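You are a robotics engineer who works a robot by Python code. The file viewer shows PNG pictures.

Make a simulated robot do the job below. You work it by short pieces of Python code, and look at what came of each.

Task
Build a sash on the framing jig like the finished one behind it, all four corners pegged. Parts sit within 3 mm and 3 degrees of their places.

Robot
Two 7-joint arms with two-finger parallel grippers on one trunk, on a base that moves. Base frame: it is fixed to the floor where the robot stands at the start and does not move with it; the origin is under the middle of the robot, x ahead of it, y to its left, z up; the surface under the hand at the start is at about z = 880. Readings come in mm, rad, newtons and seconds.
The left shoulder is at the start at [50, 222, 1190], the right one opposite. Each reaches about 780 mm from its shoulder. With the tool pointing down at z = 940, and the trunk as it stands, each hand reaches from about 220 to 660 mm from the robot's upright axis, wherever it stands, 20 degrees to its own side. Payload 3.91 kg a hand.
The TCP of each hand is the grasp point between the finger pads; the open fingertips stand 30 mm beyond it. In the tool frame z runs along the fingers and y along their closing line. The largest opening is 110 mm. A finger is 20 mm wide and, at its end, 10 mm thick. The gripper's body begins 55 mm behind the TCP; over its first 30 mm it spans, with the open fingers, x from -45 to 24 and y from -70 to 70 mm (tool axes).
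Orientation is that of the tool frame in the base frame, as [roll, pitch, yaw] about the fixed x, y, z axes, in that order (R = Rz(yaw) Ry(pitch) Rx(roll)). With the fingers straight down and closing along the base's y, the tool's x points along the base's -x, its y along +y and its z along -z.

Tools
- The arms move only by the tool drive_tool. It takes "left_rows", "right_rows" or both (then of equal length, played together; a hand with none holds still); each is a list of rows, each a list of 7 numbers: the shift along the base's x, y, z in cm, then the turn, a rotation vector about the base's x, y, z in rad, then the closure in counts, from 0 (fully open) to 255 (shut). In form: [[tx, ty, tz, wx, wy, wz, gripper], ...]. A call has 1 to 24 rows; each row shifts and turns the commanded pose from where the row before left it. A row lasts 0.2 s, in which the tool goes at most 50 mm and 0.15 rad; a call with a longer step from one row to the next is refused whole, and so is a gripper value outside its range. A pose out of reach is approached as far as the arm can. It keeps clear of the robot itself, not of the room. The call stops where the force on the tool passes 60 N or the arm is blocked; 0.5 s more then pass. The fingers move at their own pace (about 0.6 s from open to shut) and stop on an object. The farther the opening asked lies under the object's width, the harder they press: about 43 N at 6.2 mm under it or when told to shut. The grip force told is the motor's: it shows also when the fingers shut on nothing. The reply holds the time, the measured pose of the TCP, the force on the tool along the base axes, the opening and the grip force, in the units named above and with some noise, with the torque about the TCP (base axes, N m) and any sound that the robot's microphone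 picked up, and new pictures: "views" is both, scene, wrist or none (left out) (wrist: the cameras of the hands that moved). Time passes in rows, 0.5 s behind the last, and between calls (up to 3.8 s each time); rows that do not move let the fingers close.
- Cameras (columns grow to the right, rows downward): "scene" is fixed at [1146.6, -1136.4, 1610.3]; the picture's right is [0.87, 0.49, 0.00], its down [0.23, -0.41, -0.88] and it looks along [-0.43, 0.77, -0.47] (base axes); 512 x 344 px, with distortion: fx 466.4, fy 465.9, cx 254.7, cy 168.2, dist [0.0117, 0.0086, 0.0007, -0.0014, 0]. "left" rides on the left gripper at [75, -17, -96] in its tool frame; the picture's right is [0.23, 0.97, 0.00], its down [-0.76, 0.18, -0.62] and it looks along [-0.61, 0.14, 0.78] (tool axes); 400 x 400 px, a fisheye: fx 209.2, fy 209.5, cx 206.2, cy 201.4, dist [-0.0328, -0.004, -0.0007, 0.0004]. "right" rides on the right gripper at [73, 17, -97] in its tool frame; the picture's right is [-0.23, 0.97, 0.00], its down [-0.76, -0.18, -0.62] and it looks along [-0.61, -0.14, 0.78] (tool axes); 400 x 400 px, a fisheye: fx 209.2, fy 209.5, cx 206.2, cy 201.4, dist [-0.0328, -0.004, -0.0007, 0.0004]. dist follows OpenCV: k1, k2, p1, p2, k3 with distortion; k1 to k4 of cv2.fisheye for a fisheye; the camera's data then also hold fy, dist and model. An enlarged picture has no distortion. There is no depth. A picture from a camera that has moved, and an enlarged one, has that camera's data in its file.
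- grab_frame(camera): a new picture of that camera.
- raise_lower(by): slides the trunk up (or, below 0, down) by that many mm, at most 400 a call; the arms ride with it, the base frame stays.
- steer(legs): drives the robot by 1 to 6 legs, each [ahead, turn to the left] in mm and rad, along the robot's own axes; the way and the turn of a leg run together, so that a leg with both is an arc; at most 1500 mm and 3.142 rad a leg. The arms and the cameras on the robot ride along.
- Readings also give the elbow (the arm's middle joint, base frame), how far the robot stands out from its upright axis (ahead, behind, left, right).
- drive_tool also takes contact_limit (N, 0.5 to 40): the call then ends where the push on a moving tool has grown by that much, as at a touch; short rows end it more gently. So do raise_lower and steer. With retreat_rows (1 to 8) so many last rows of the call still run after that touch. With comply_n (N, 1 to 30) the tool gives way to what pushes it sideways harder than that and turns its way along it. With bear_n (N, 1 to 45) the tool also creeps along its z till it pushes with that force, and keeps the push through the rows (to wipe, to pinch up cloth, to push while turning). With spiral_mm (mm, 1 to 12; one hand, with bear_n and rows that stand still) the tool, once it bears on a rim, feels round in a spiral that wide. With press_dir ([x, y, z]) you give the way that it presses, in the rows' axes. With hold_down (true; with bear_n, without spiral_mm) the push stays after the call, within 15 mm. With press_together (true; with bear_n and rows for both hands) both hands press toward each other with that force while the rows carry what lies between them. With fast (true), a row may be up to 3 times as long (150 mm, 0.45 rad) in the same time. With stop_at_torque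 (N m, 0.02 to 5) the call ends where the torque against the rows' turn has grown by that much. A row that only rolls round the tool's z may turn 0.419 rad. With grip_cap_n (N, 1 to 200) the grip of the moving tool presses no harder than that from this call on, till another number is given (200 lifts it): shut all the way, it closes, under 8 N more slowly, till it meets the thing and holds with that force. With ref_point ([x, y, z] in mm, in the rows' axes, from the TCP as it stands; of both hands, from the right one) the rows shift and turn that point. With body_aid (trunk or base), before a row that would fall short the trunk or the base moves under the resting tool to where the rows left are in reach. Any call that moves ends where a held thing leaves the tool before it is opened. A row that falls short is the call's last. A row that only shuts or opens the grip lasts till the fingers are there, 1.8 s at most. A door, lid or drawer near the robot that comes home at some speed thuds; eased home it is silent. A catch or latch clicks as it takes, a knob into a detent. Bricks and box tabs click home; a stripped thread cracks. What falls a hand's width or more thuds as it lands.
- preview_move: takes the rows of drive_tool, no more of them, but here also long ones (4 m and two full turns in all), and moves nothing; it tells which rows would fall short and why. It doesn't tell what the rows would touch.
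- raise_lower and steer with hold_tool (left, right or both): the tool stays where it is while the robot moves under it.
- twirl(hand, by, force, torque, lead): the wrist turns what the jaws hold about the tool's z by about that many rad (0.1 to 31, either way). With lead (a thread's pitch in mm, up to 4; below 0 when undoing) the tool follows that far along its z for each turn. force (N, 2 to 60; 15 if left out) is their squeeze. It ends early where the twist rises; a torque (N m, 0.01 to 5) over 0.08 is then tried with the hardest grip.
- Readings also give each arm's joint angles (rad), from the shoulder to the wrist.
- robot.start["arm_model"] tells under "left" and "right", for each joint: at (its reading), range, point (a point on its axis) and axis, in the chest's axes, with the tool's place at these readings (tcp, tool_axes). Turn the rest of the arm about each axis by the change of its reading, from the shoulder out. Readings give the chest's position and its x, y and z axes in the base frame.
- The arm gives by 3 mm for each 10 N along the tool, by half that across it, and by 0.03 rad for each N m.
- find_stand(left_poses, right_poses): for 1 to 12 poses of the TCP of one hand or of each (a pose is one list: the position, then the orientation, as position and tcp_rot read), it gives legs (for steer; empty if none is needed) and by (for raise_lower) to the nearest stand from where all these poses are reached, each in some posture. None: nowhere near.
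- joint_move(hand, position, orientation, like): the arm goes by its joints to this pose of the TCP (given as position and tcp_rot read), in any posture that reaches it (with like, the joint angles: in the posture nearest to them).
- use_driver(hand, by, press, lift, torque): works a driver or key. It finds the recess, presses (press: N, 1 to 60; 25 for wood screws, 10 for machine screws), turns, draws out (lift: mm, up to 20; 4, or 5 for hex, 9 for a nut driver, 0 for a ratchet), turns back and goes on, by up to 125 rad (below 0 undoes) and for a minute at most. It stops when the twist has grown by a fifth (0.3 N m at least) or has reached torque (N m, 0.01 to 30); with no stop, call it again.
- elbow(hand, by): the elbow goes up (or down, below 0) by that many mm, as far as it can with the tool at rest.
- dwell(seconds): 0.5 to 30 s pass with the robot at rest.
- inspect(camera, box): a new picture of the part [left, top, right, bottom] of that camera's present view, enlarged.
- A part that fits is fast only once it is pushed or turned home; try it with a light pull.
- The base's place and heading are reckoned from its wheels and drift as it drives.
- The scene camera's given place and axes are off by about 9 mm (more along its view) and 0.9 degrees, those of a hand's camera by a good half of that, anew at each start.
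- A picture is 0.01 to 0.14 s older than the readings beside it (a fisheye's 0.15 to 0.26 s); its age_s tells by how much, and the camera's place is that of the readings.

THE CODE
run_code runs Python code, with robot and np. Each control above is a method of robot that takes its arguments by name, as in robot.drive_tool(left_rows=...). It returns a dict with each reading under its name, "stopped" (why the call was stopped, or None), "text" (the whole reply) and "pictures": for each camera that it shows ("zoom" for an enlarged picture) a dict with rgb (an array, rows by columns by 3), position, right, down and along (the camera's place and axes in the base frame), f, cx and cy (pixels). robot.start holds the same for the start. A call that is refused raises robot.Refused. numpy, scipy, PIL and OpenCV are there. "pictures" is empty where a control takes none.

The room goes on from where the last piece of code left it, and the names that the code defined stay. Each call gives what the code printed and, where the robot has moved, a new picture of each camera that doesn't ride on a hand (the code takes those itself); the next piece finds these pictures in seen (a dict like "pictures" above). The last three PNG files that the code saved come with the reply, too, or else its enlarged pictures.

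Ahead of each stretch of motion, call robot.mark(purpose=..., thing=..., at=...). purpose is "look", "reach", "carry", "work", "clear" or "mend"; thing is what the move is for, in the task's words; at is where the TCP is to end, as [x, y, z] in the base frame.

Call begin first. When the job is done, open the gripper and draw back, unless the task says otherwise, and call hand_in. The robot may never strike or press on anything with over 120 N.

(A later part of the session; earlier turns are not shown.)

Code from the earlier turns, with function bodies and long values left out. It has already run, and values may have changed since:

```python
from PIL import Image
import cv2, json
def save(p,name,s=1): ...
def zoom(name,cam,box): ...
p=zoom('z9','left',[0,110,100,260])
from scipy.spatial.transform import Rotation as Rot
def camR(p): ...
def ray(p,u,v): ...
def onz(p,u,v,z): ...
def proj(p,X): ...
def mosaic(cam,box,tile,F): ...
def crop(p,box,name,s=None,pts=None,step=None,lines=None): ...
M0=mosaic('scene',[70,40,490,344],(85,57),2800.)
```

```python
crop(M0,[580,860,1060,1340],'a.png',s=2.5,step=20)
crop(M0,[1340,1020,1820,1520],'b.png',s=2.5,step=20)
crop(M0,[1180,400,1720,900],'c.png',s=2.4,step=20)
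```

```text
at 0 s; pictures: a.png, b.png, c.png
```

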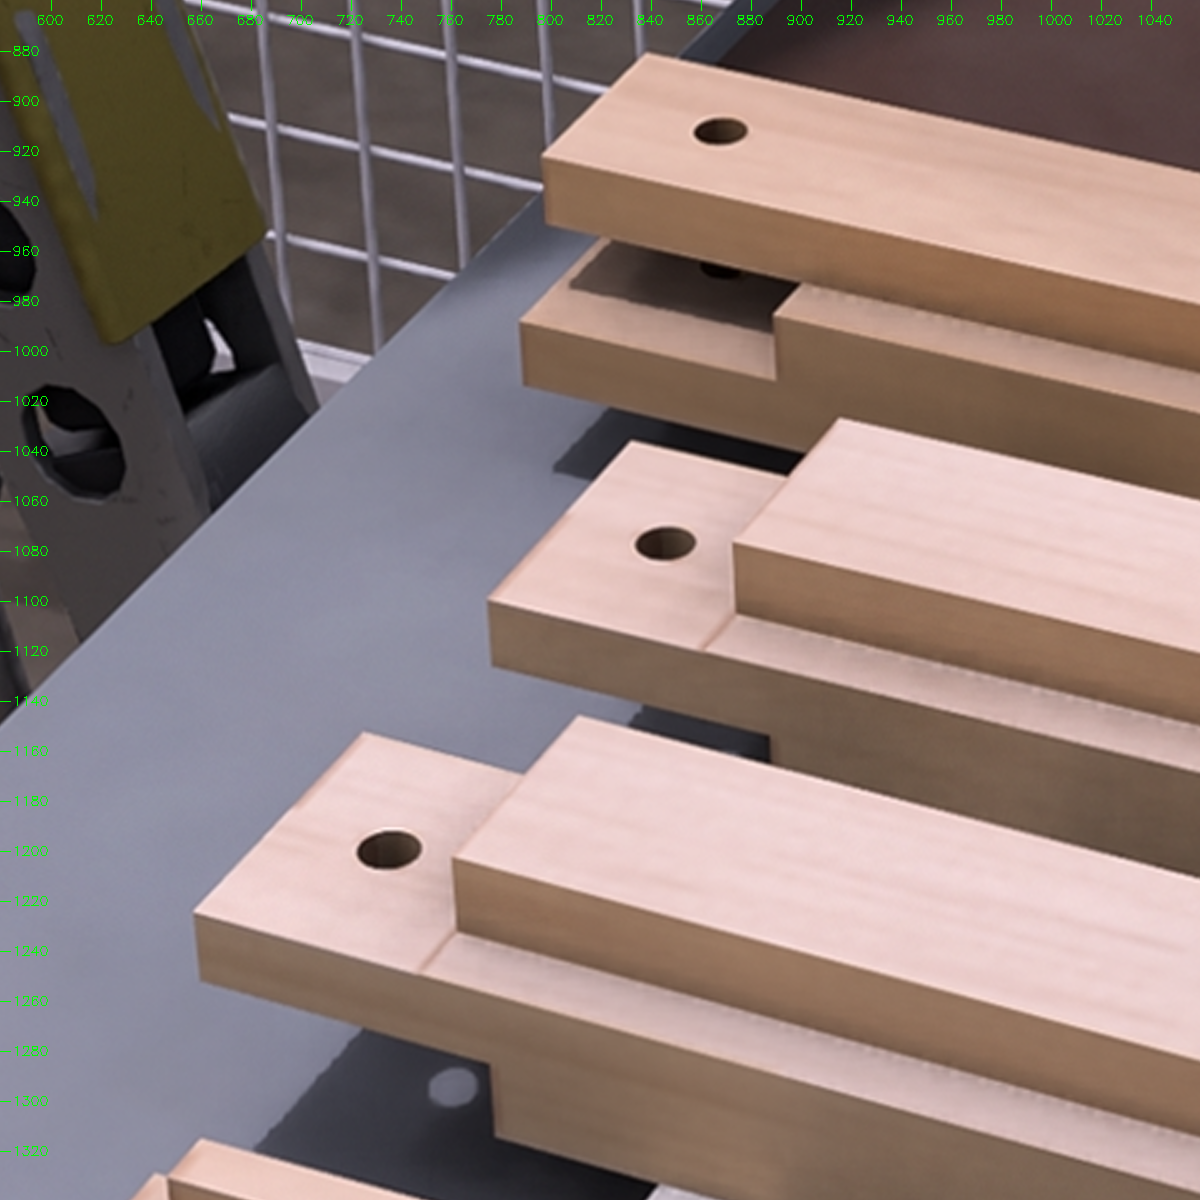

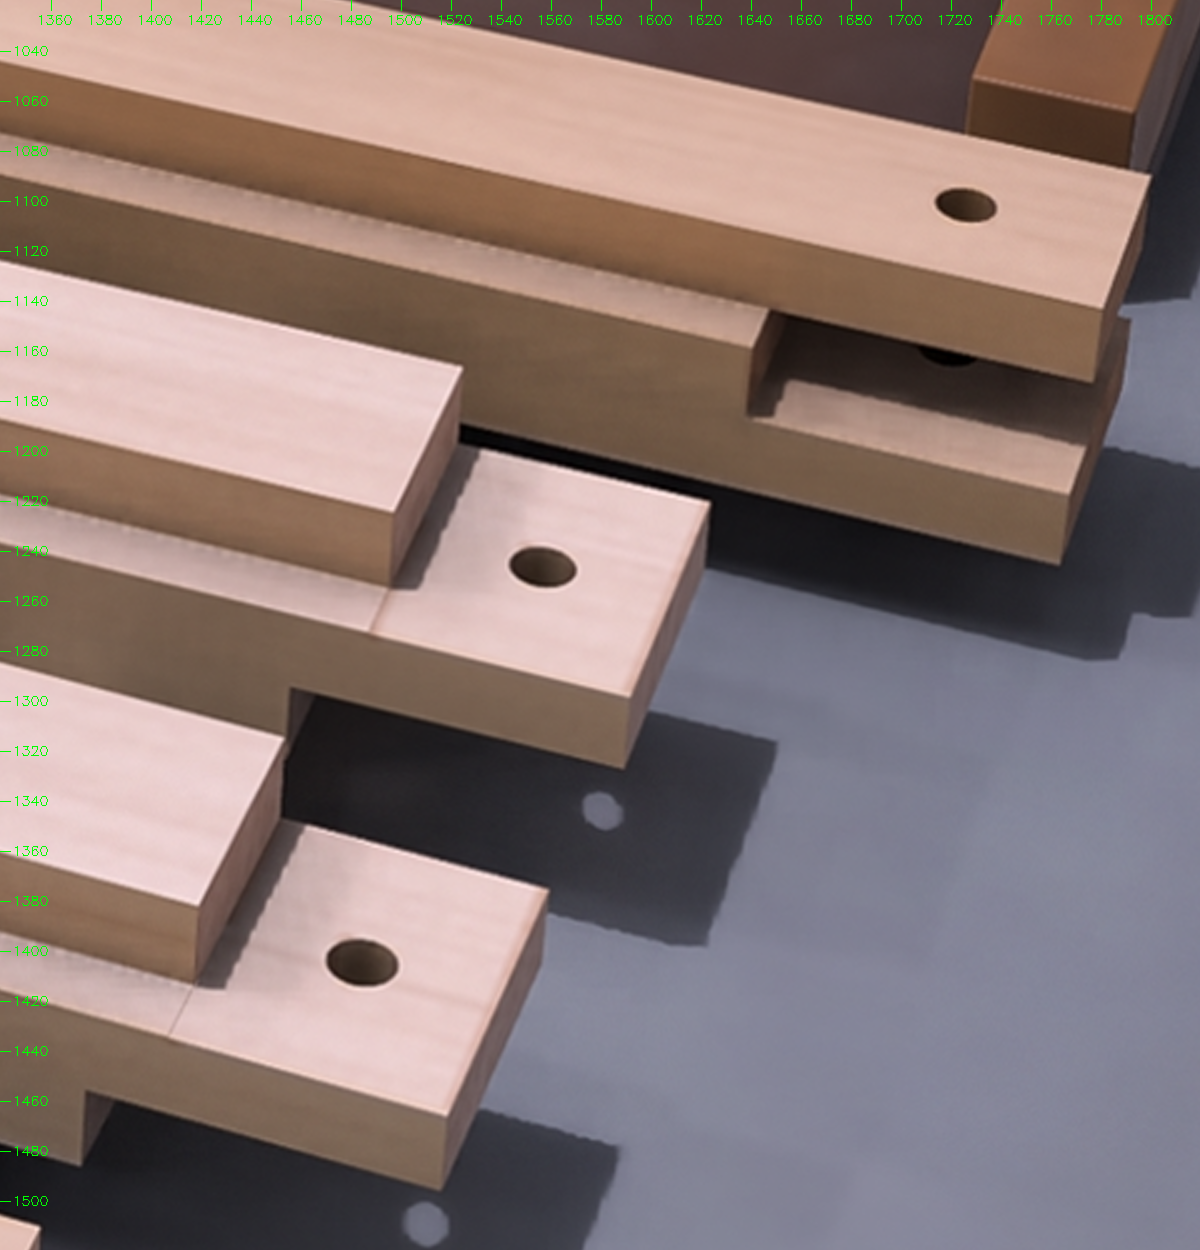

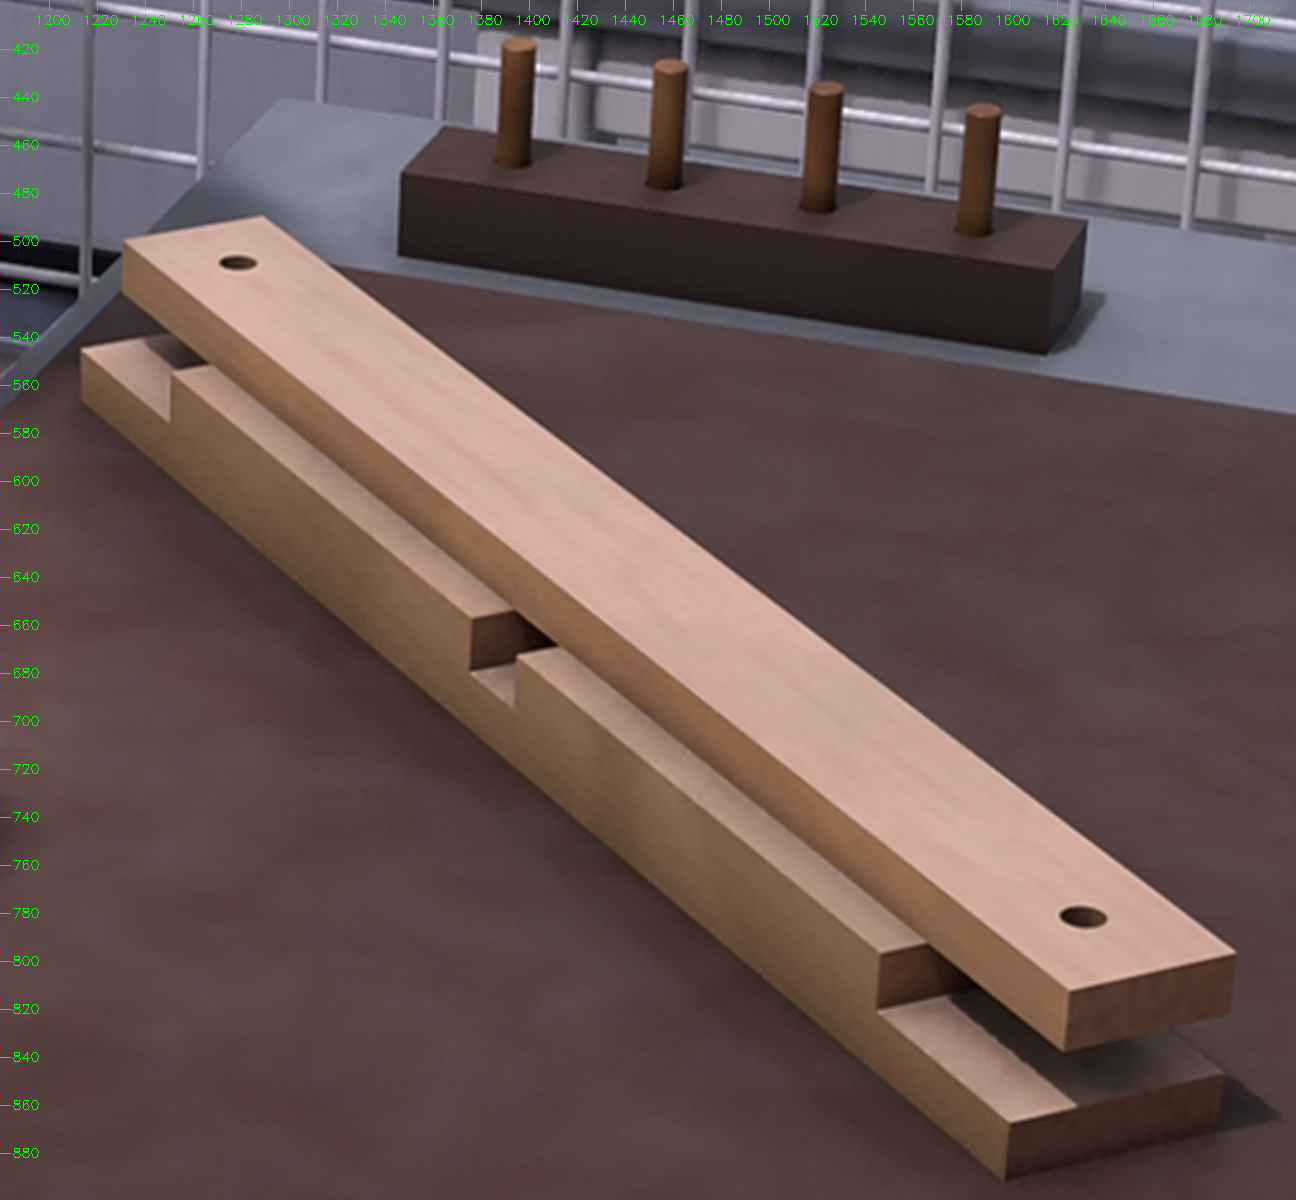

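```python
crop(M0,[580,1280,1440,1740],'a.png',s=1.7,step=50)
crop(M0,[1680,520,2300,1160],'b.png',s=2,step=50)
crop(M0,[1150,1000,1350,1150],'c.png',s=5,step=20)
```

```text
at 0 s; pictures: a.png, b.png, c.png
```

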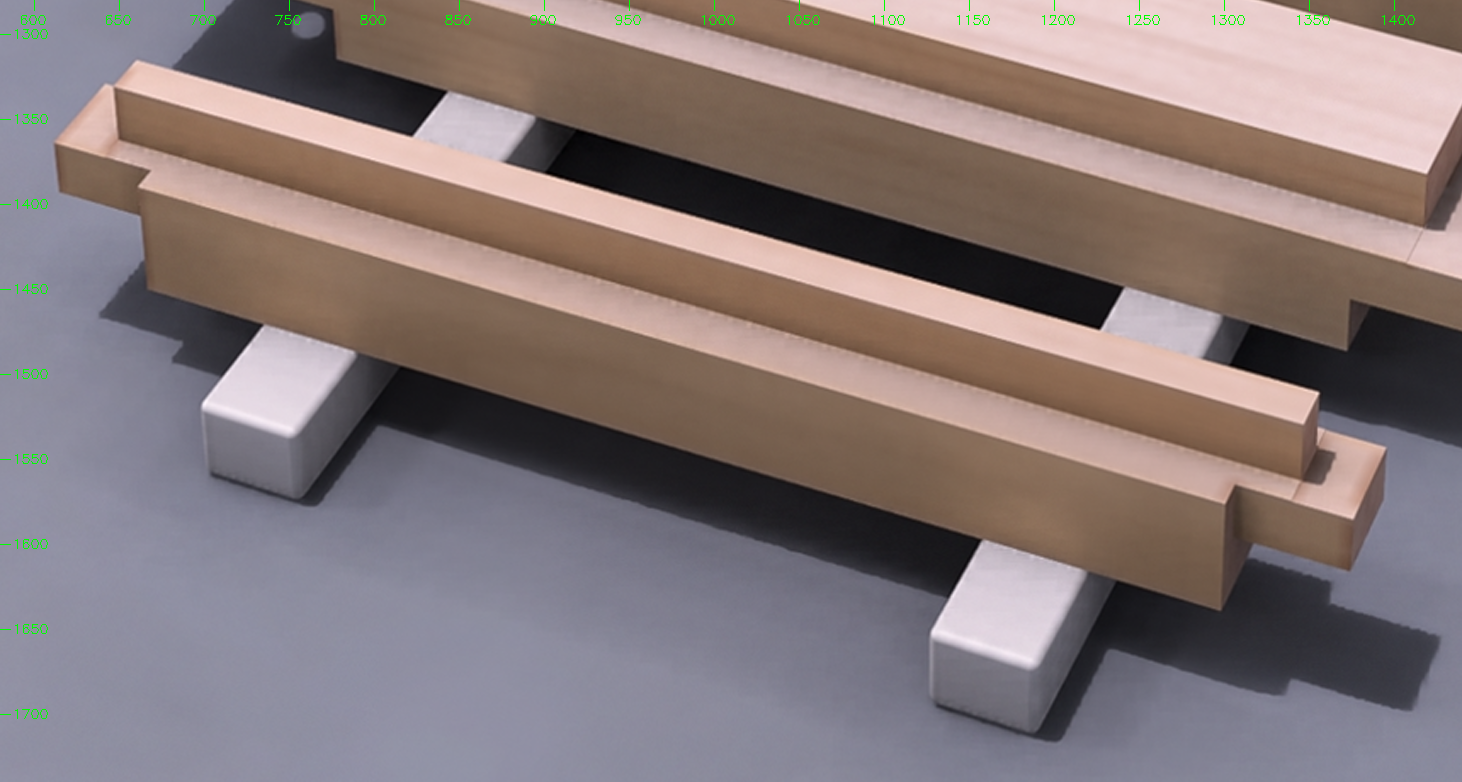

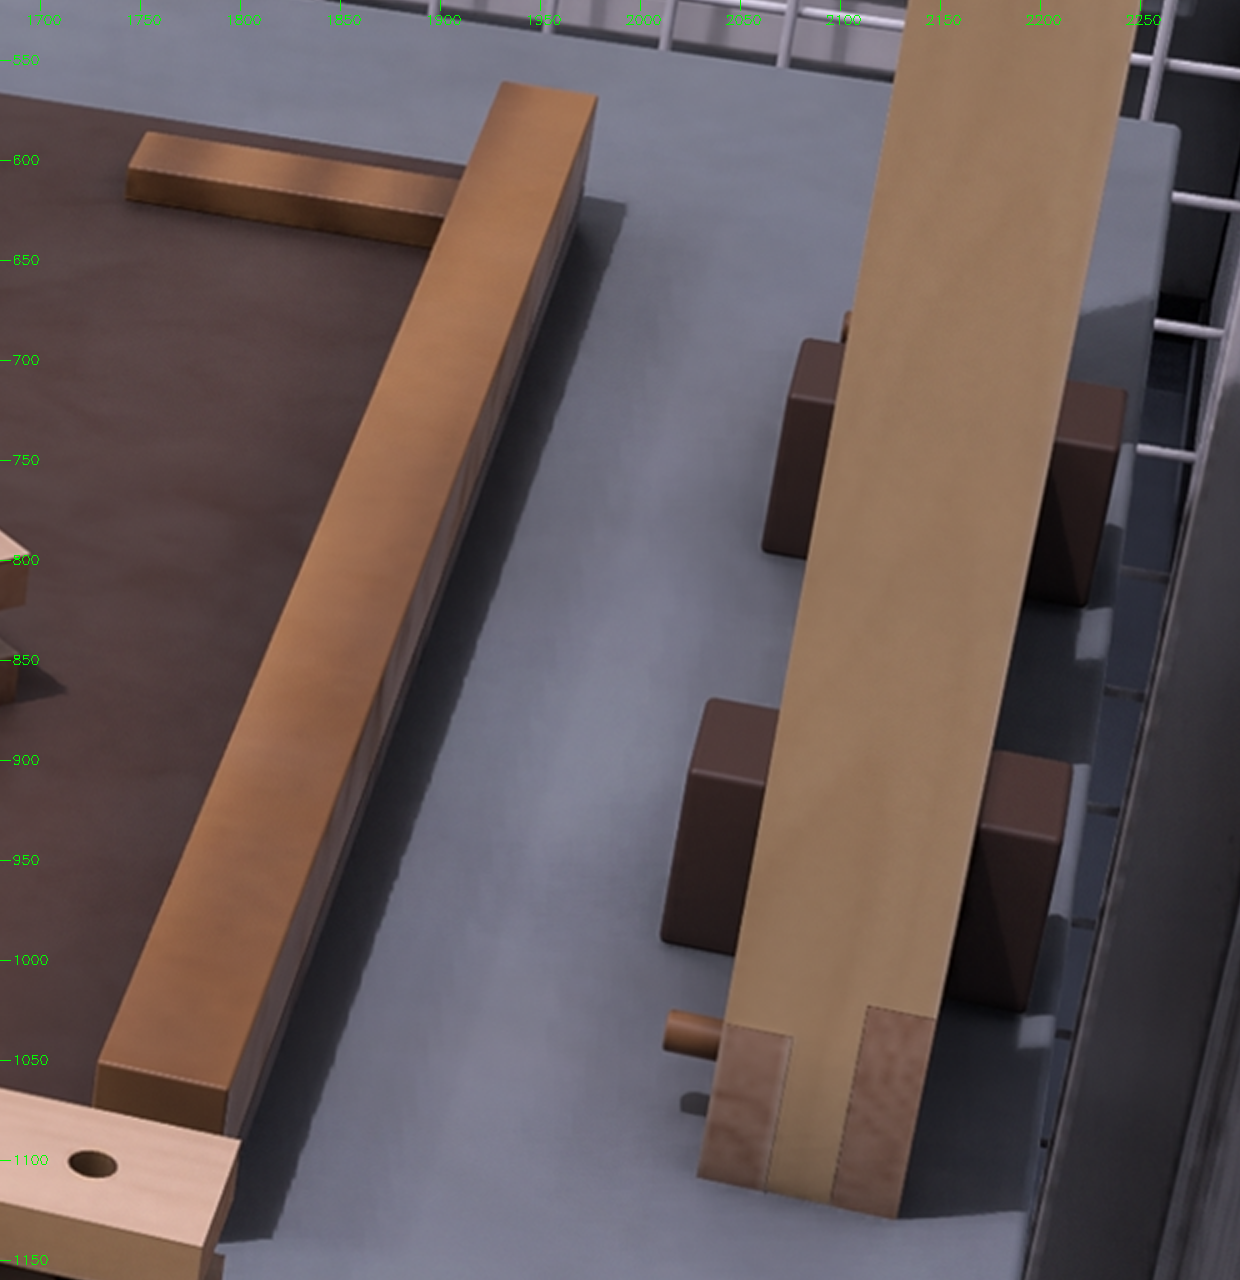

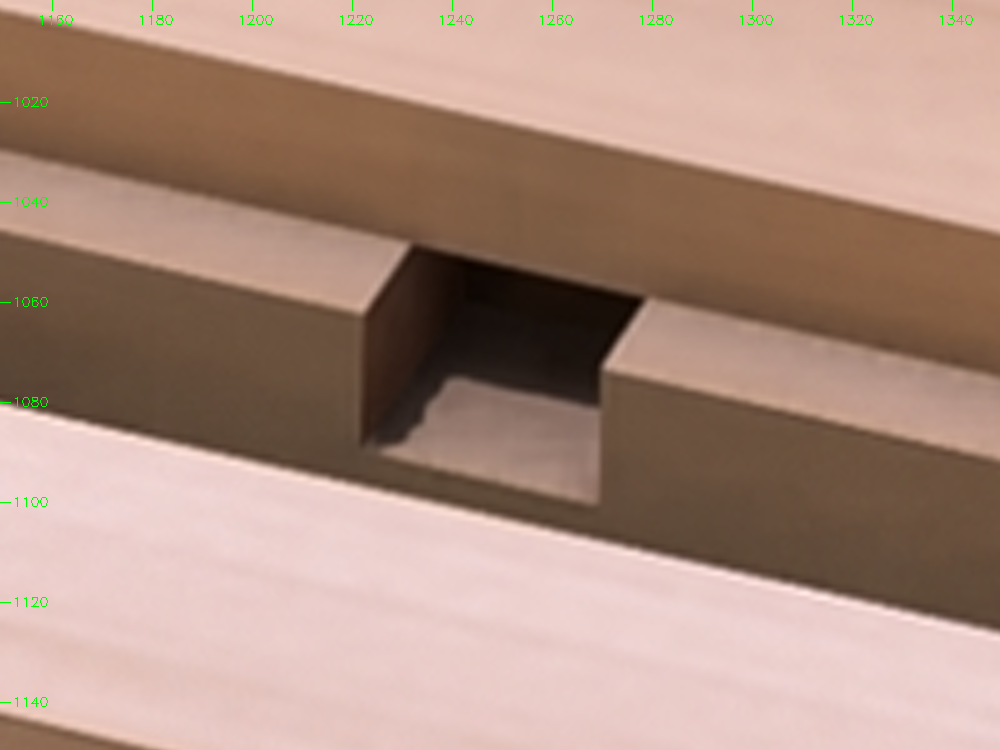

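```python
ML=mosaic('left',[40,100,360,240],(66,66),700.)
MR=mosaic('right',[50,70,400,260],(66,66),600.)
print(ML['rgb'].shape,MR['rgb'].shape,ML['cx'],ML['cy'],MR['cx'],MR['cy'])
crop(ML,[0,0,ML['rgb'].shape[1],ML['rgb'].shape[0]],'a.png',s=1)
crop(MR,[MR['cx']-700,MR['cy']-700,MR['cx']+1300,MR['cy']+300],'b.png',s=0.8)
```

```text
(791, 1607, 3) (1645, 2024, 3) 859.3128705964423 571.2068364143704 737.6516707112189 1286.2053768179815
at 0 s; pictures: a.png, b.png
```

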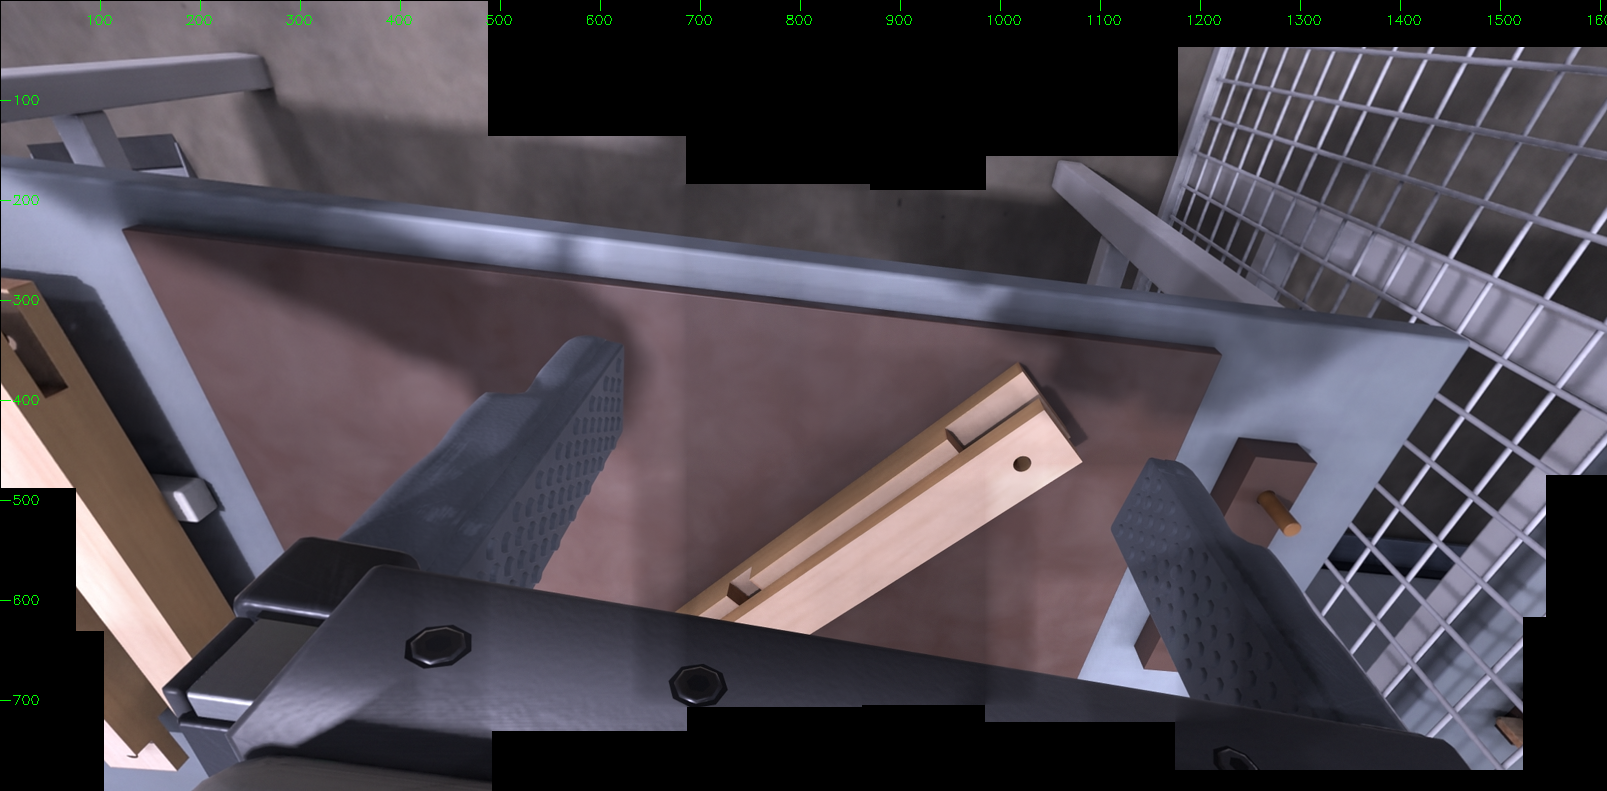

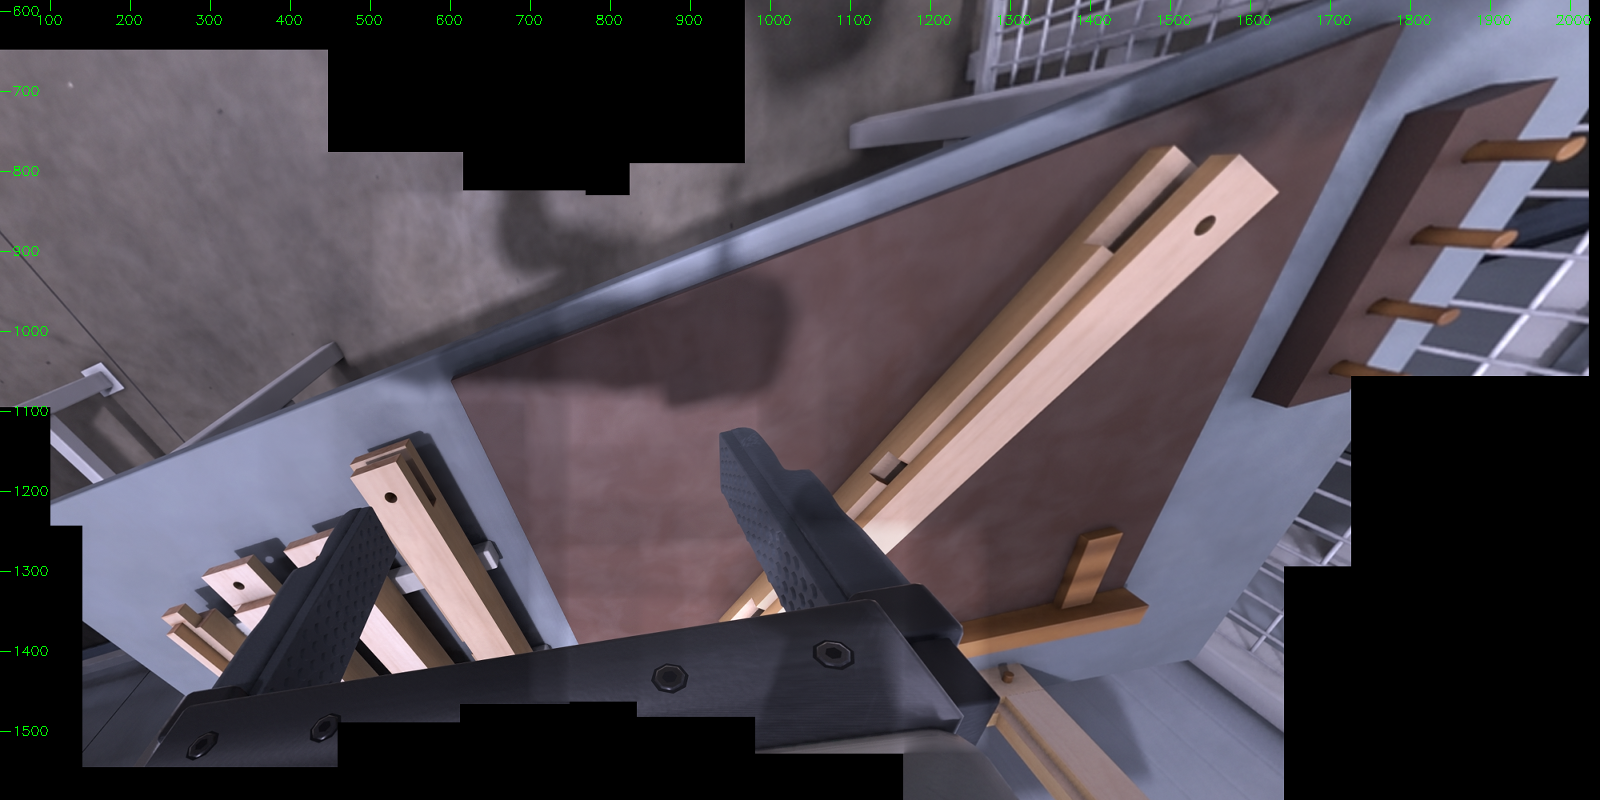

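```python
crop(ML,[700,320,1340,680],'a.png',s=2.4,step=50)
crop(MR,[220,1030,700,1430],'b.png',s=3,step=50)
crop(MR,[1080,580,2024,1400],'c.png',s=1.6,step=50)
```

```text
at 0 s; pictures: a.png, b.png, c.png
```

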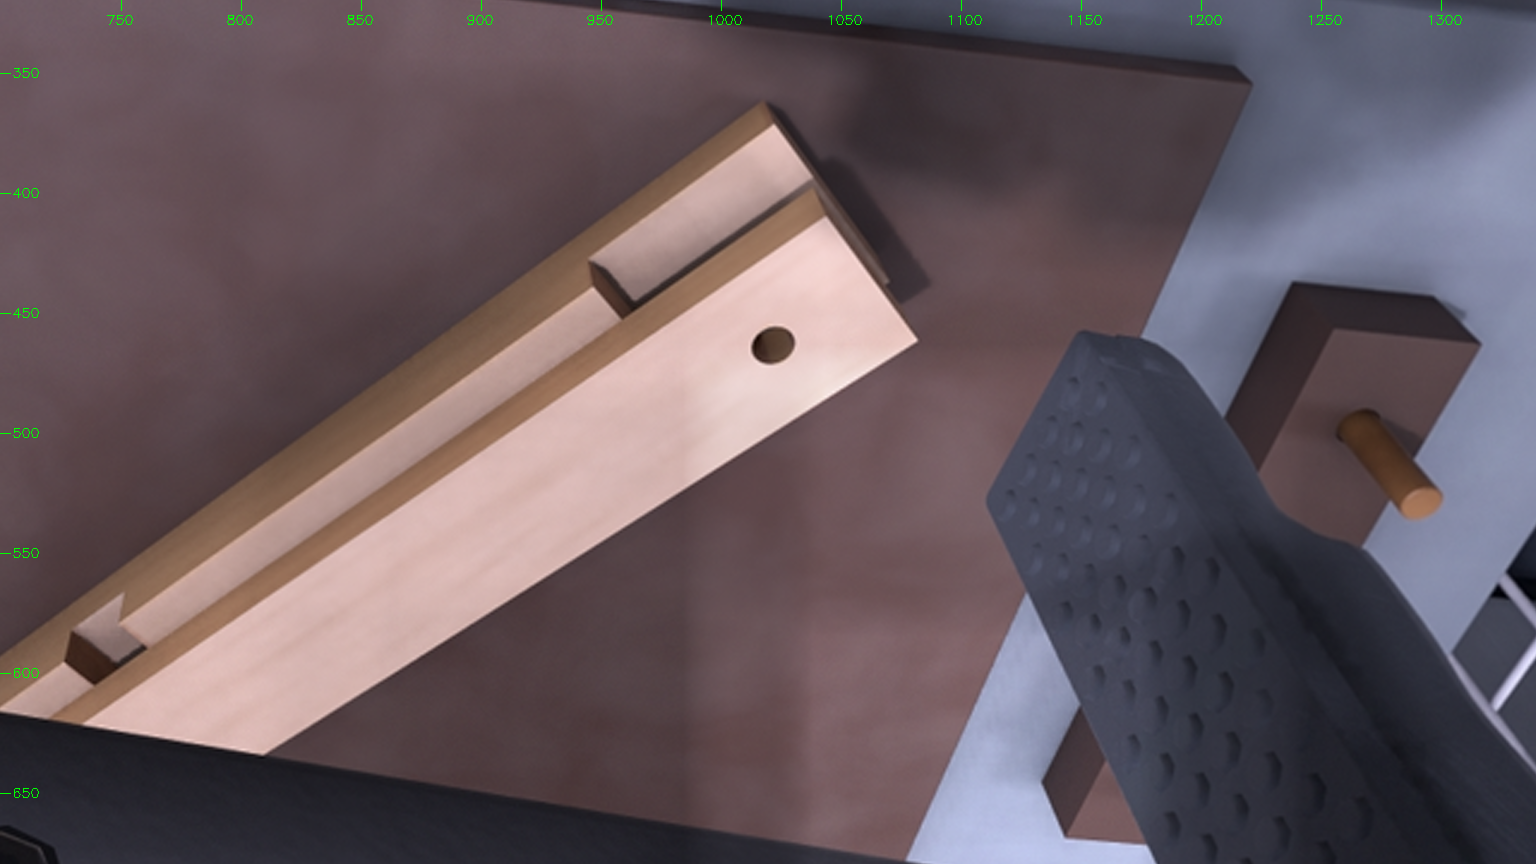

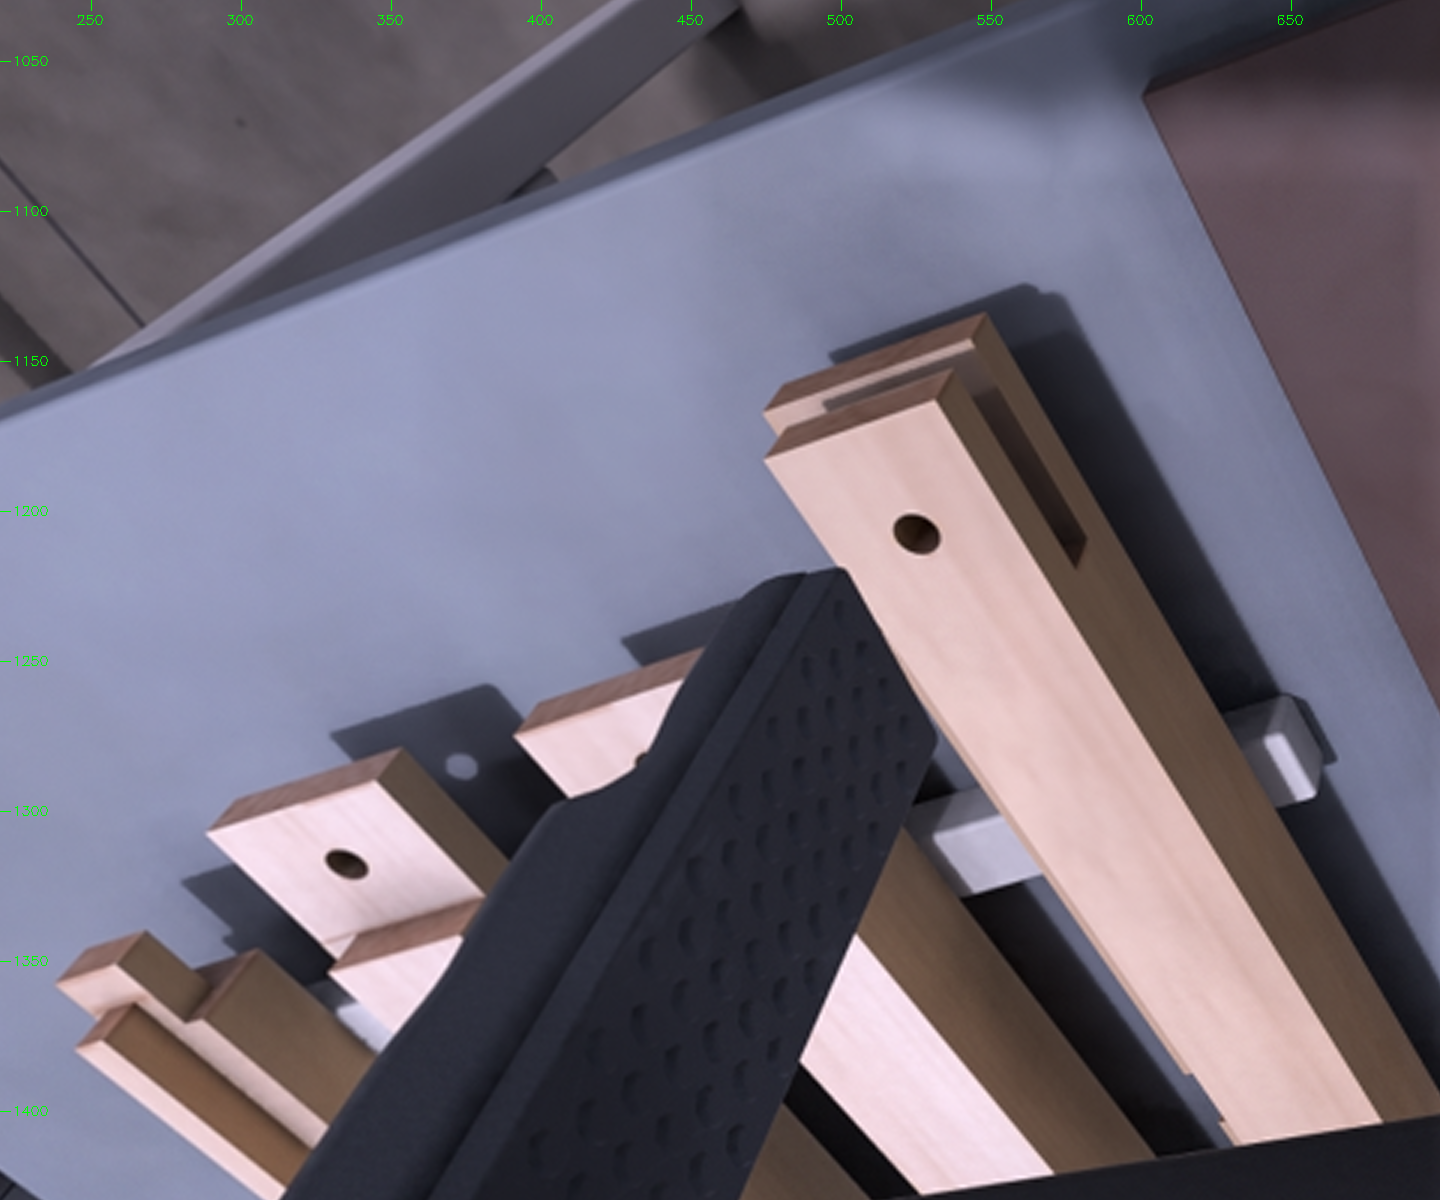

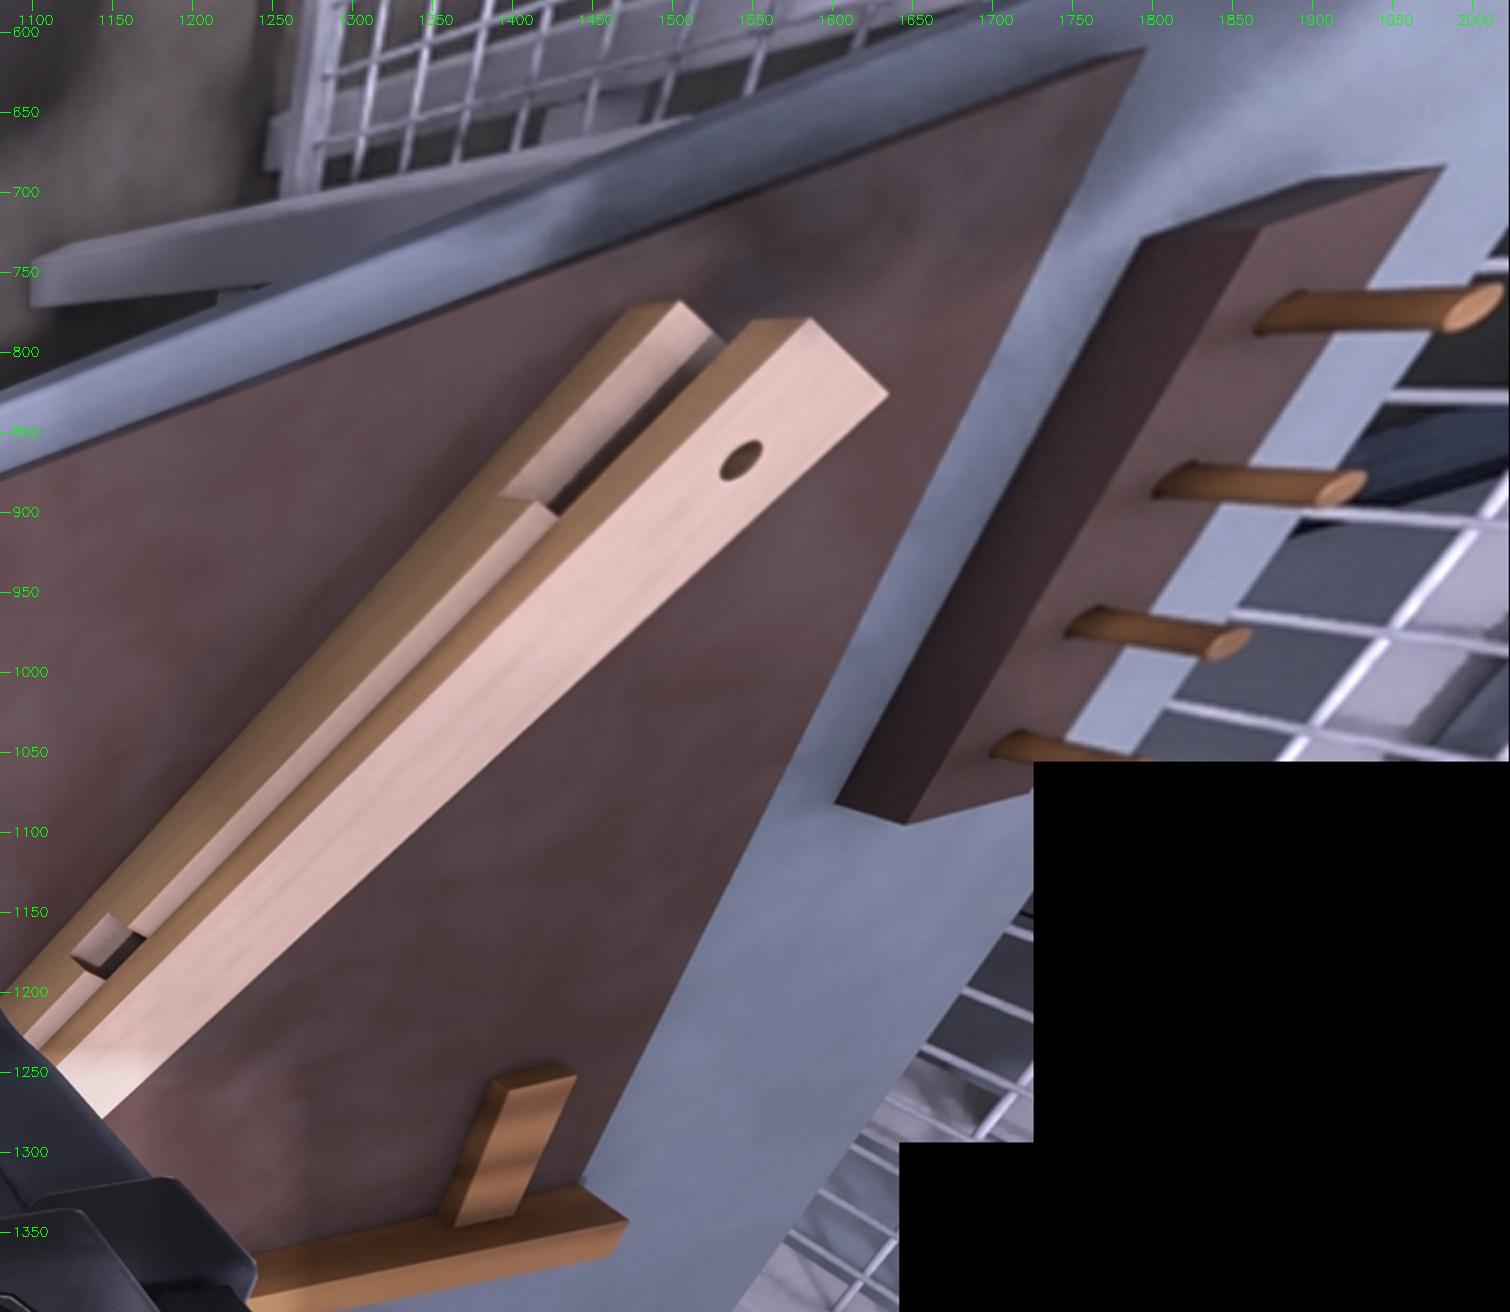

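```python
from scipy.optimize import least_squares
OBS=[]  # (pic, camname, obj, expr, (u,v), sigma px)
def add(p,cam,l,t,s,obj,items,sig=0.7):
    for e,(X,Y) in items:
        OBS.append((p,cam,obj,compile(e,'','eval'),e,np.array([l+(X-(s-1)/2)/s,t+(Y-(s-1)/2)/s]),sig))
add(M0,'S',580,860,2.5,'B',[('-Ls/2,0,T',(647,53)),('-Ls/2,-W+rb,T',(542,155)),('-Ls/2,-W+rb,t2',(546,224)),('-Ls/2,-W,t1',(520,320)),('-Ls/2,-W,0',(524,385)),('-Ls/2+slB1,-W,t2',(774,316)),('-Ls/2+slB1,-W,t1',(776,380)),('-Ls/2+haB1,-hb,T',(720.5,130.5))])
add(M0,'S',580,860,2.5,'R1',[('-Lr/2,0,u2',(631,441)),('-Lr/2,-W1,u2',(488,599)),('-Lr/2,-W1,u1',(492,665)),('-Lt/2,0,T',(839,418)),('-Lt/2,-W1+rb,T',(733,542)),('-Lr/2+hr,-h1,u2',(665.5,543.5)),('-Lb/2,-W1,u1',(769,736))])
add(M0,'S',580,860,2.5,'R2',[('-Lr/2,0,u2',(364,732)),('-Lr/2,-W2,u2',(194,911)),('-Lr/2,-W2,u1',(200,980)),('-Lt/2,0,T',(579,716)),('-Lt/2,-W2+rb,T',(453,856)),('-Lt/2,-W2+rb,t2',(457,931)),('-Lr/2+hr,-h2,u2',(389,850)),('-Lb/2,-W2,u1',(491,1064)),('-Lb/2,-W2,0',(495,1136))])
add(M0,'S',1340,1020,2.5,'B',[('Ls/2,0,T',(1150,175)),('Ls/2,-W+rb,T',(1102,308)),('Ls/2,-W+rb,t2',(1093,382)),('Ls/2,-W,t1',(1068,493)),('Ls/2,-W,0',(1059,565)),('Ls/2-slB2,-W,t2',(752,347)),('Ls/2-slB2,-W,t1',(747,417)),('Ls/2-haB2,-hb,T',(966,205)),('Ls/2,0,t1',(1131,319))])
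add(M0,'S',1340,1020,2.5,'R1',[('Lt/2,0,T',(462,367)),('Lt/2,-W1+rb,T',(392,512)),('Lt/2,-W1+rb,t2',(389,587)),('Lr/2,0,u2',(711,502)),('Lr/2,-W1,u2',(630,697)),('Lr/2,-W1,u1',(624,768)),('Lr/2-hr,-h1,u2',(543,567)),('Lb/2,-W1,u1',(290,687))])
add(M0,'S',1340,1020,2.5,'R2',[('Lt/2,0,T',(284,738)),('Lt/2,-W2+rb,T',(198,905)),('Lt/2,-W2+rb,t2',(195,985)),('Lr/2,0,u2',(549,889)),('Lr/2,-W2,u2',(446,1116)),('Lr/2,-W2,u1',(441,1190)),('Lr/2-hr,-h2,u2',(362,963)),('Lb/2,-W2,u1',(85,1090)),('Lb/2,-W2,0',(81,1166))])
add(M0,'S',1180,400,2.4,'A',[('-Ls/2,0,T',(263,216)),('-Ls/2,-W+rb,T',(123,241)),('-Ls/2,-W+rb,t2',(122,292)),('-Ls/2,-W,t1',(81,349)),('-Ls/2,-W,0',(80,398)),('-Ls/2+slA1,-W,t2',(172,372)),('-Ls/2+slA1,-W,t1',(170,422)),('-Ls/2+haA1,-hb,T',(238,262)),('mA-mw,-W,t2',(471,618)),('mA-mw,-W,t1',(470,671)),('mA+mw,-W,t2',(517,656)),('mA+mw,-W,t1',(515,708)),('Ls/2-slA2,-W,t2',(880,952)),('Ls/2-slA2,-W,t1',(876,1009)),('Ls/2,-W,t1',(1009,1123)),('Ls/2,-W,0',(1004,1180)),('Ls/2,0,t1',(1222,1073)),('Ls/2,0,0',(1217,1128)),('Ls/2,0,T',(1236,952)),('Ls/2,-W+rb,T',(1069,991)),('Ls/2,-W+rb,t2',(1064,1050)),('Ls/2-haA2,-hb,T',(1083,917))])
add(M0,'S',1150,1000,5,'B',[('mB-mw,-W,t2',(364,316)),('mB-mw,-W,t1',(361,446)),('mB+mw,-W,t2',(603,370)),('mB+mw,-W,t1',(599,505))])
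add(M0,'S',1180,400,2.4,'K',[('-1.5*pd,0,ph',(519,44)),('-.5*pd,0,ph',(671,66)),('.5*pd,0,ph',(827,88)),('1.5*pd,0,ph',(984,110))],1.5)
add(M0,'S',1180,400,2.4,'K',[('-kl,-kw,kh',(402,172)),('kl,-kw,kh',(1053,268)),('kl,kw,kh',(1088,221)),('-kl,kw,kh',(443,127)),('-kl,-kw,0',(399,255)),('kl,-kw,0',(1047,353))])
add(M0,'S',580,1280,1.7,'G',[('-Gt/2,gr,T',(137,61)),('-Gt/2,-gr,T',(114,86)),('Gt/2,gr,T',(1319,393)),('Gt/2,-gr,T',(1303,424)),('Gt/2,-gr,t2',(1300,480)),('-Gt/2,-gr,t2',(118,139)),('-Lg/2,gt,u2',(107,84)),('-Lg/2,-gt,u2',(55,143)),('-Lg/2,-gt,u1',(60,191)),('Lg/2,gt,u2',(1386,448)),('Lg/2,-gt,u2',(1353,519)),('Lg/2,-gt,u1',(1350,570)),('-Gb/2,-gw,t2',(140,185)),('-Gb/2,-gw,0',(148,289)),('Gb/2,-gw,t2',(1224,503)),('Gb/2,-gw,0',(1220,610)),('-Gb/2,-gt2,u2',(151,170)),('Gb/2,-gt2,u2',(1235,485))])
# jig: origin at inner corner of the fences, on the board
add(M0,'S',1680,520,2,'J',[('0,f1,fh',(503,82)),('fw,f1,fh',(598,96)),('0,-f2,fh',(99,1061)),('fw,-f2,fh',(227,1090)),('-sl,sw,sh',(146,132)),('-sl,0,sh',(128,167)),('-sl,0,0',(126,199))])
add(ML,'L',700,320,2.4,'A',[('-Ls/2,0,T',(918,341)),('-Ls/2,-W+rb,T',(826,217)),('-Ls/2,-W,t1',(774,124)),('-Ls/2,-W,0',(764,101)),('-Ls/2+slA1,-W,t1',(589,261)),('-Ls/2+slA1,-W,t2',(594,287)),('-Ls/2+haA1,-hb,T',(773,345)),('mA-mw,-W,t1',(124,594)),('mA-mw,-W,t2',(119,623)),('mA+mw,-W,t1',(72,631)),('mA+mw,-W,t2',(65,662))],0.5)
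add(ML,'L',700,320,2.4,'K',[('-kl,-kw,kh',(1334,329)),('-kl,kw,kh',(1481,344)),('-kl,-kw,0',(1294,282)),('-kl,kw,0',(1434,296)),('kl,-kw,kh',(1066,837)),('kl,-kw,0',(1042,782))],0.6)
add(ML,'L',700,320,2.4,'K',[('-1.5*pd,0,ph',(1421,502))],1.5)
add(ML,'L',700,320,2.4,'J',[('-bx,f1,0',(1253,84)),('-bx,f1,zt-zj',(1235,65))],0.7)
add(ML,'L',0,0,1,'J',[('-bx,-f2,0',(122,230))],1.5)
add(MR,'R',220,1030,3,'B',[('-Ls/2,0,T',(935,400)),('-Ls/2,-W+rb,T',(765,459)),('-Ls/2,-W,t1',(764,412)),('-Ls/2,0,t1',(970,340)),('-Ls/2,0,0',(986,313)),('-Ls/2+haB1,-hb,T',(917,534))],0.5)
add(MR,'R',220,1030,3,'R1',[('-Lr/2,-W1,u2',(514,736))],0.5)
add(MR,'R',220,1030,3,'R2',[('-Lr/2,-W2,u2',(207,833)),('-Lr/2,0,u2',(376,779)),('-Lr/2,0,u1',(402,747)),('-Lr/2+hr,-h2,u2',(346.5,864)),('-Lt/2,-W2+rb,T',(329,973))],0.5)
add(MR,'R',220,1030,3,'G',[('-Lg/2,-gt,u2',(56,983)),('-Lg/2,gt,u2',(117,964)),('-Lg/2,gt,u1',(147,931)),('-Gt/2,-gr,T',(76,1049)),('-Gt/2,gr,T',(104,1041)),('-Gb/2,gw,t2',(202,1018)),('-Gb/2,gw,0',(258,949))],0.6)
add(MR,'R',220,1030,3,'J',[('-bx,-f2,0',(1143,97))],0.7)
add(MR,'R',1080,580,1.6,'A',[('-Ls/2,0,T',(889,394)),('-Ls/2,-W+rb,T',(811,318)),('-Ls/2,-W,t1',(680,300)),('-Ls/2+haA1,-hb,T',(741,460)),('-Ls/2+slA1,-W,t2',(539,501)),('mA-mw,-W,t1',(108,912)),('mA+mw,-W,t1',(70,955))],1.2)
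add(MR,'R',1080,580,1.6,'K',[('-kl,kw,kh',(1447,165)),('-kl,-kw,0',(1141,240)),('kl,-kw,0',(834,803)),('kl,-kw,kh',(904,825))],1.5)
add(MR,'R',1080,580,1.6,'K',[('-1.5*pd,0,ph',(1473,308)),('-.5*pd,0,ph',(1342,489)),('.5*pd,0,ph',(1229,644))],2.5)
add(MR,'R',1080,580,1.6,'J',[('-bx,f1,0',(1146,47)),('-sl,sw,sh',(577,1076)),('-sl,0,sh',(510,1091)),('-sl,0,0',(491,1078)),('0,0,sh',(455,1227)),('0,sw,sh',(514,1215)),('0,f1,fh',(629,1220)),('fw,f1,fh',(610,1256)),('0,f1,0',(581,1185))],1.2)
P=dict(Ls=400,W=45,T=36,rb=10,t1=12,t2=24,u1=12,u2=24,slB1=45,slB2=45,slA1=45,slA2=45,haB1=22,haB2=22,haA1=22,haA2=22,hb=18,Lr=330,Lt=260,Lb=240,W1=45,W2=45,hr=18,h1=22,h2=22,mA=0,mB=0,mw=10,
 pd=40,ph=60,kl=80,kw=18,kh=25,Gt=260,Gb=240,Lg=290,gr=4,gt=9,gt2=9,gw=14,f1=30,f2=480,fh=30,fw=25,sl=90,sw=20,sh=10,bx=380,zt=868,zj=880,zs=888,
 Ax=500,Ay=150,At=-.7,Bx=550,By=-220,Bt=0,R1x=550,R1y=-300,R1t=0,R2x=550,R2y=-400,R2t=0,Gx=550,Gy=-480,Gt_=0,Kx=400,Ky=450,Kt=0,Jx=700,Jy=330,Jt=0)
P['Gth']=P.pop('Gt_')
for o in ['A','B','R1','R2','K','J']: P[o+'th']=P.pop(o+'t')
for c in 'SLR':
    for k in range(6): P[f'c{c}{k}']=0.
ZOF=dict(A='zj',B='zs',R1='zs',R2='zs',G='zs',K='zt',J='zj')
def world(P,o,loc):
    th=P[o+'th'];c,s=np.cos(th),np.sin(th); loc=np.array(loc,float)
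    return np.stack([P[o+'x']+c*loc[...,0]-s*loc[...,1],P[o+'y']+s*loc[...,0]+c*loc[...,1],P[ZOF[o]]+loc[...,2]],-1)
def corr(p,cam,PP=None):
    PP=PP or P
    d=np.array([PP[f'c{cam}{k}'] for k in range(6)]); R=camR(p); u,_,vt=np.linalg.svd(R); R=u@vt
    R2=R@Rot.from_rotvec(d[3:]).as_matrix(); q=dict(p); q.update(position=p['position']+R@d[:3],right=R2[:,0],down=R2[:,1],along=R2[:,2]); return q
PRI={}
for c,(a,b) in dict(S=(6,.009),L=(3,.005),R=(3,.005)).items():
    for k in range(6): PRI[f'c{c}{k}']=(0,a if k<3 else b)
def resid(x,keys,detail=False):
    Q=dict(P);Q.update(zip(keys,x)); r=[];cache={}
    for p,cam,o,e,es,uv,sig in OBS:
        if id(p) not in cache: cache[id(p)]=corr(p,cam,Q)
        d=(proj(cache[id(p)],world(Q,o,eval(e,{},Q)))[0]-uv)/sig; r+=list(d)
        if detail and np.abs(d).max()>2.5: print(cam,o,es,d.round(1))
    for k,(m,s) in PRI.items(): r.append((Q[k]-m)/s)
    return np.array(r)
def solve(keys=None):
    keys=keys or list(P); res=least_squares(resid,[P[k] for k in keys],args=(keys,),x_scale='jac',loss='soft_l1',f_scale=2)
    P.update(zip(keys,res.x)); sd=np.sqrt(np.diag(np.linalg.pinv(res.jac.T@res.jac)))
    r=resid(res.x,keys,True); print('rms',np.sqrt((r**2).mean()))
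    print(', '.join(f'{k}={P[k]:.4g}±{s:.2g}' for k,s in zip(keys,sd)))
solve()
```

```text
rms 0.49211815010528004
Ls=458.6±2, W=53.66±0.29, T=43.72±0.25, rb=12.07±0.14, t1=14.53±0.18, t2=28.82±0.2, u1=14.7±0.19, u2=28.58±0.21, slB1=54.04±0.38, slB2=53.93±0.34, slA1=53.93±0.33, slA2=54.21±0.5, haB1=26.8±0.3, haB2=26.83±0.33, haA1=26.8±0.27, haA2=26.71±0.59, hb=20.9±0.24, Lr=358.7±1.6, Lt=274.7±1.2, Lb=251±1.1, W1=53.77±0.37, W2=53.77±0.32, hr=20.66±0.18, h1=26.8±0.41, h2=27±0.32, mA=0.05926±0.29, mB=0.04029±0.2, mw=11.15±0.13, pd=44.93±0.36, ph=61.03±0.5, kl=94.53±0.44, kw=19.71±0.19, kh=25.28±0.32, Gt=274.8±1.2, Gb=250.9±1.1, Lg=300.6±1.3, gr=4.846±0.14, gt=10.84±0.15, gt2=10.93±0.27, gw=16.7±0.22, f1=67.78±0.64, f2=529.1±2.4, fh=28.88±0.4, fw=28.62±0.37, sl=100.3±0.58, sw=28.3±0.69, sh=10.89±0.43, bx=449.4±2, zt=872.9±3.1, zj=884.5±3.1, zs=892.8±3, Ax=603.9±2.6, Ay=246.9±3.3, Bx=689.5±2.6, By=-162.8±2.8, R1x=700.4±2.7, R1y=-261.8±2.8, R2x=712.3±2.8, R2y=-360.8±2.9, Gx=725.7±2.9, Gy=-481.5±3.1, Kx=499.8±2.9, Ky=531.3±4.1, Jx=812.5±3.2, Jy=438.1±3.9, Gth=0.1171±0.003, Ath=-0.6448±0.0028, Bth=0.112±0.0031, R1th=0.1214±0.0031, R2th=0.1023±0.003, Kth=0.1132±0.0034, Jth=0.1135±0.0028, cS0=2.088±4.4, cS1=4.964±2.9, cS2=-1.57±5.8, cS3=0.01122±0.00047, cS4=-0.006708±0.0025, cS5=0.001099±0.0016, cL0=-5.338±3.2, cL1=1.989±2.5, cL2=0.6572±2.3, cL3=-0.00254±0.0021, cL4=-0.00895±0.0024, cL5=0.002308±0.0023, cR0=3.541±2.6, cR1=-4.071±2.5, cR2=-3.287±2.3, cR3=0.007317±0.001, cR4=0.006771±0.0019, cR5=-0.0006918±0.0022
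at 0 s; pictures: none, as the robot has not moved
```

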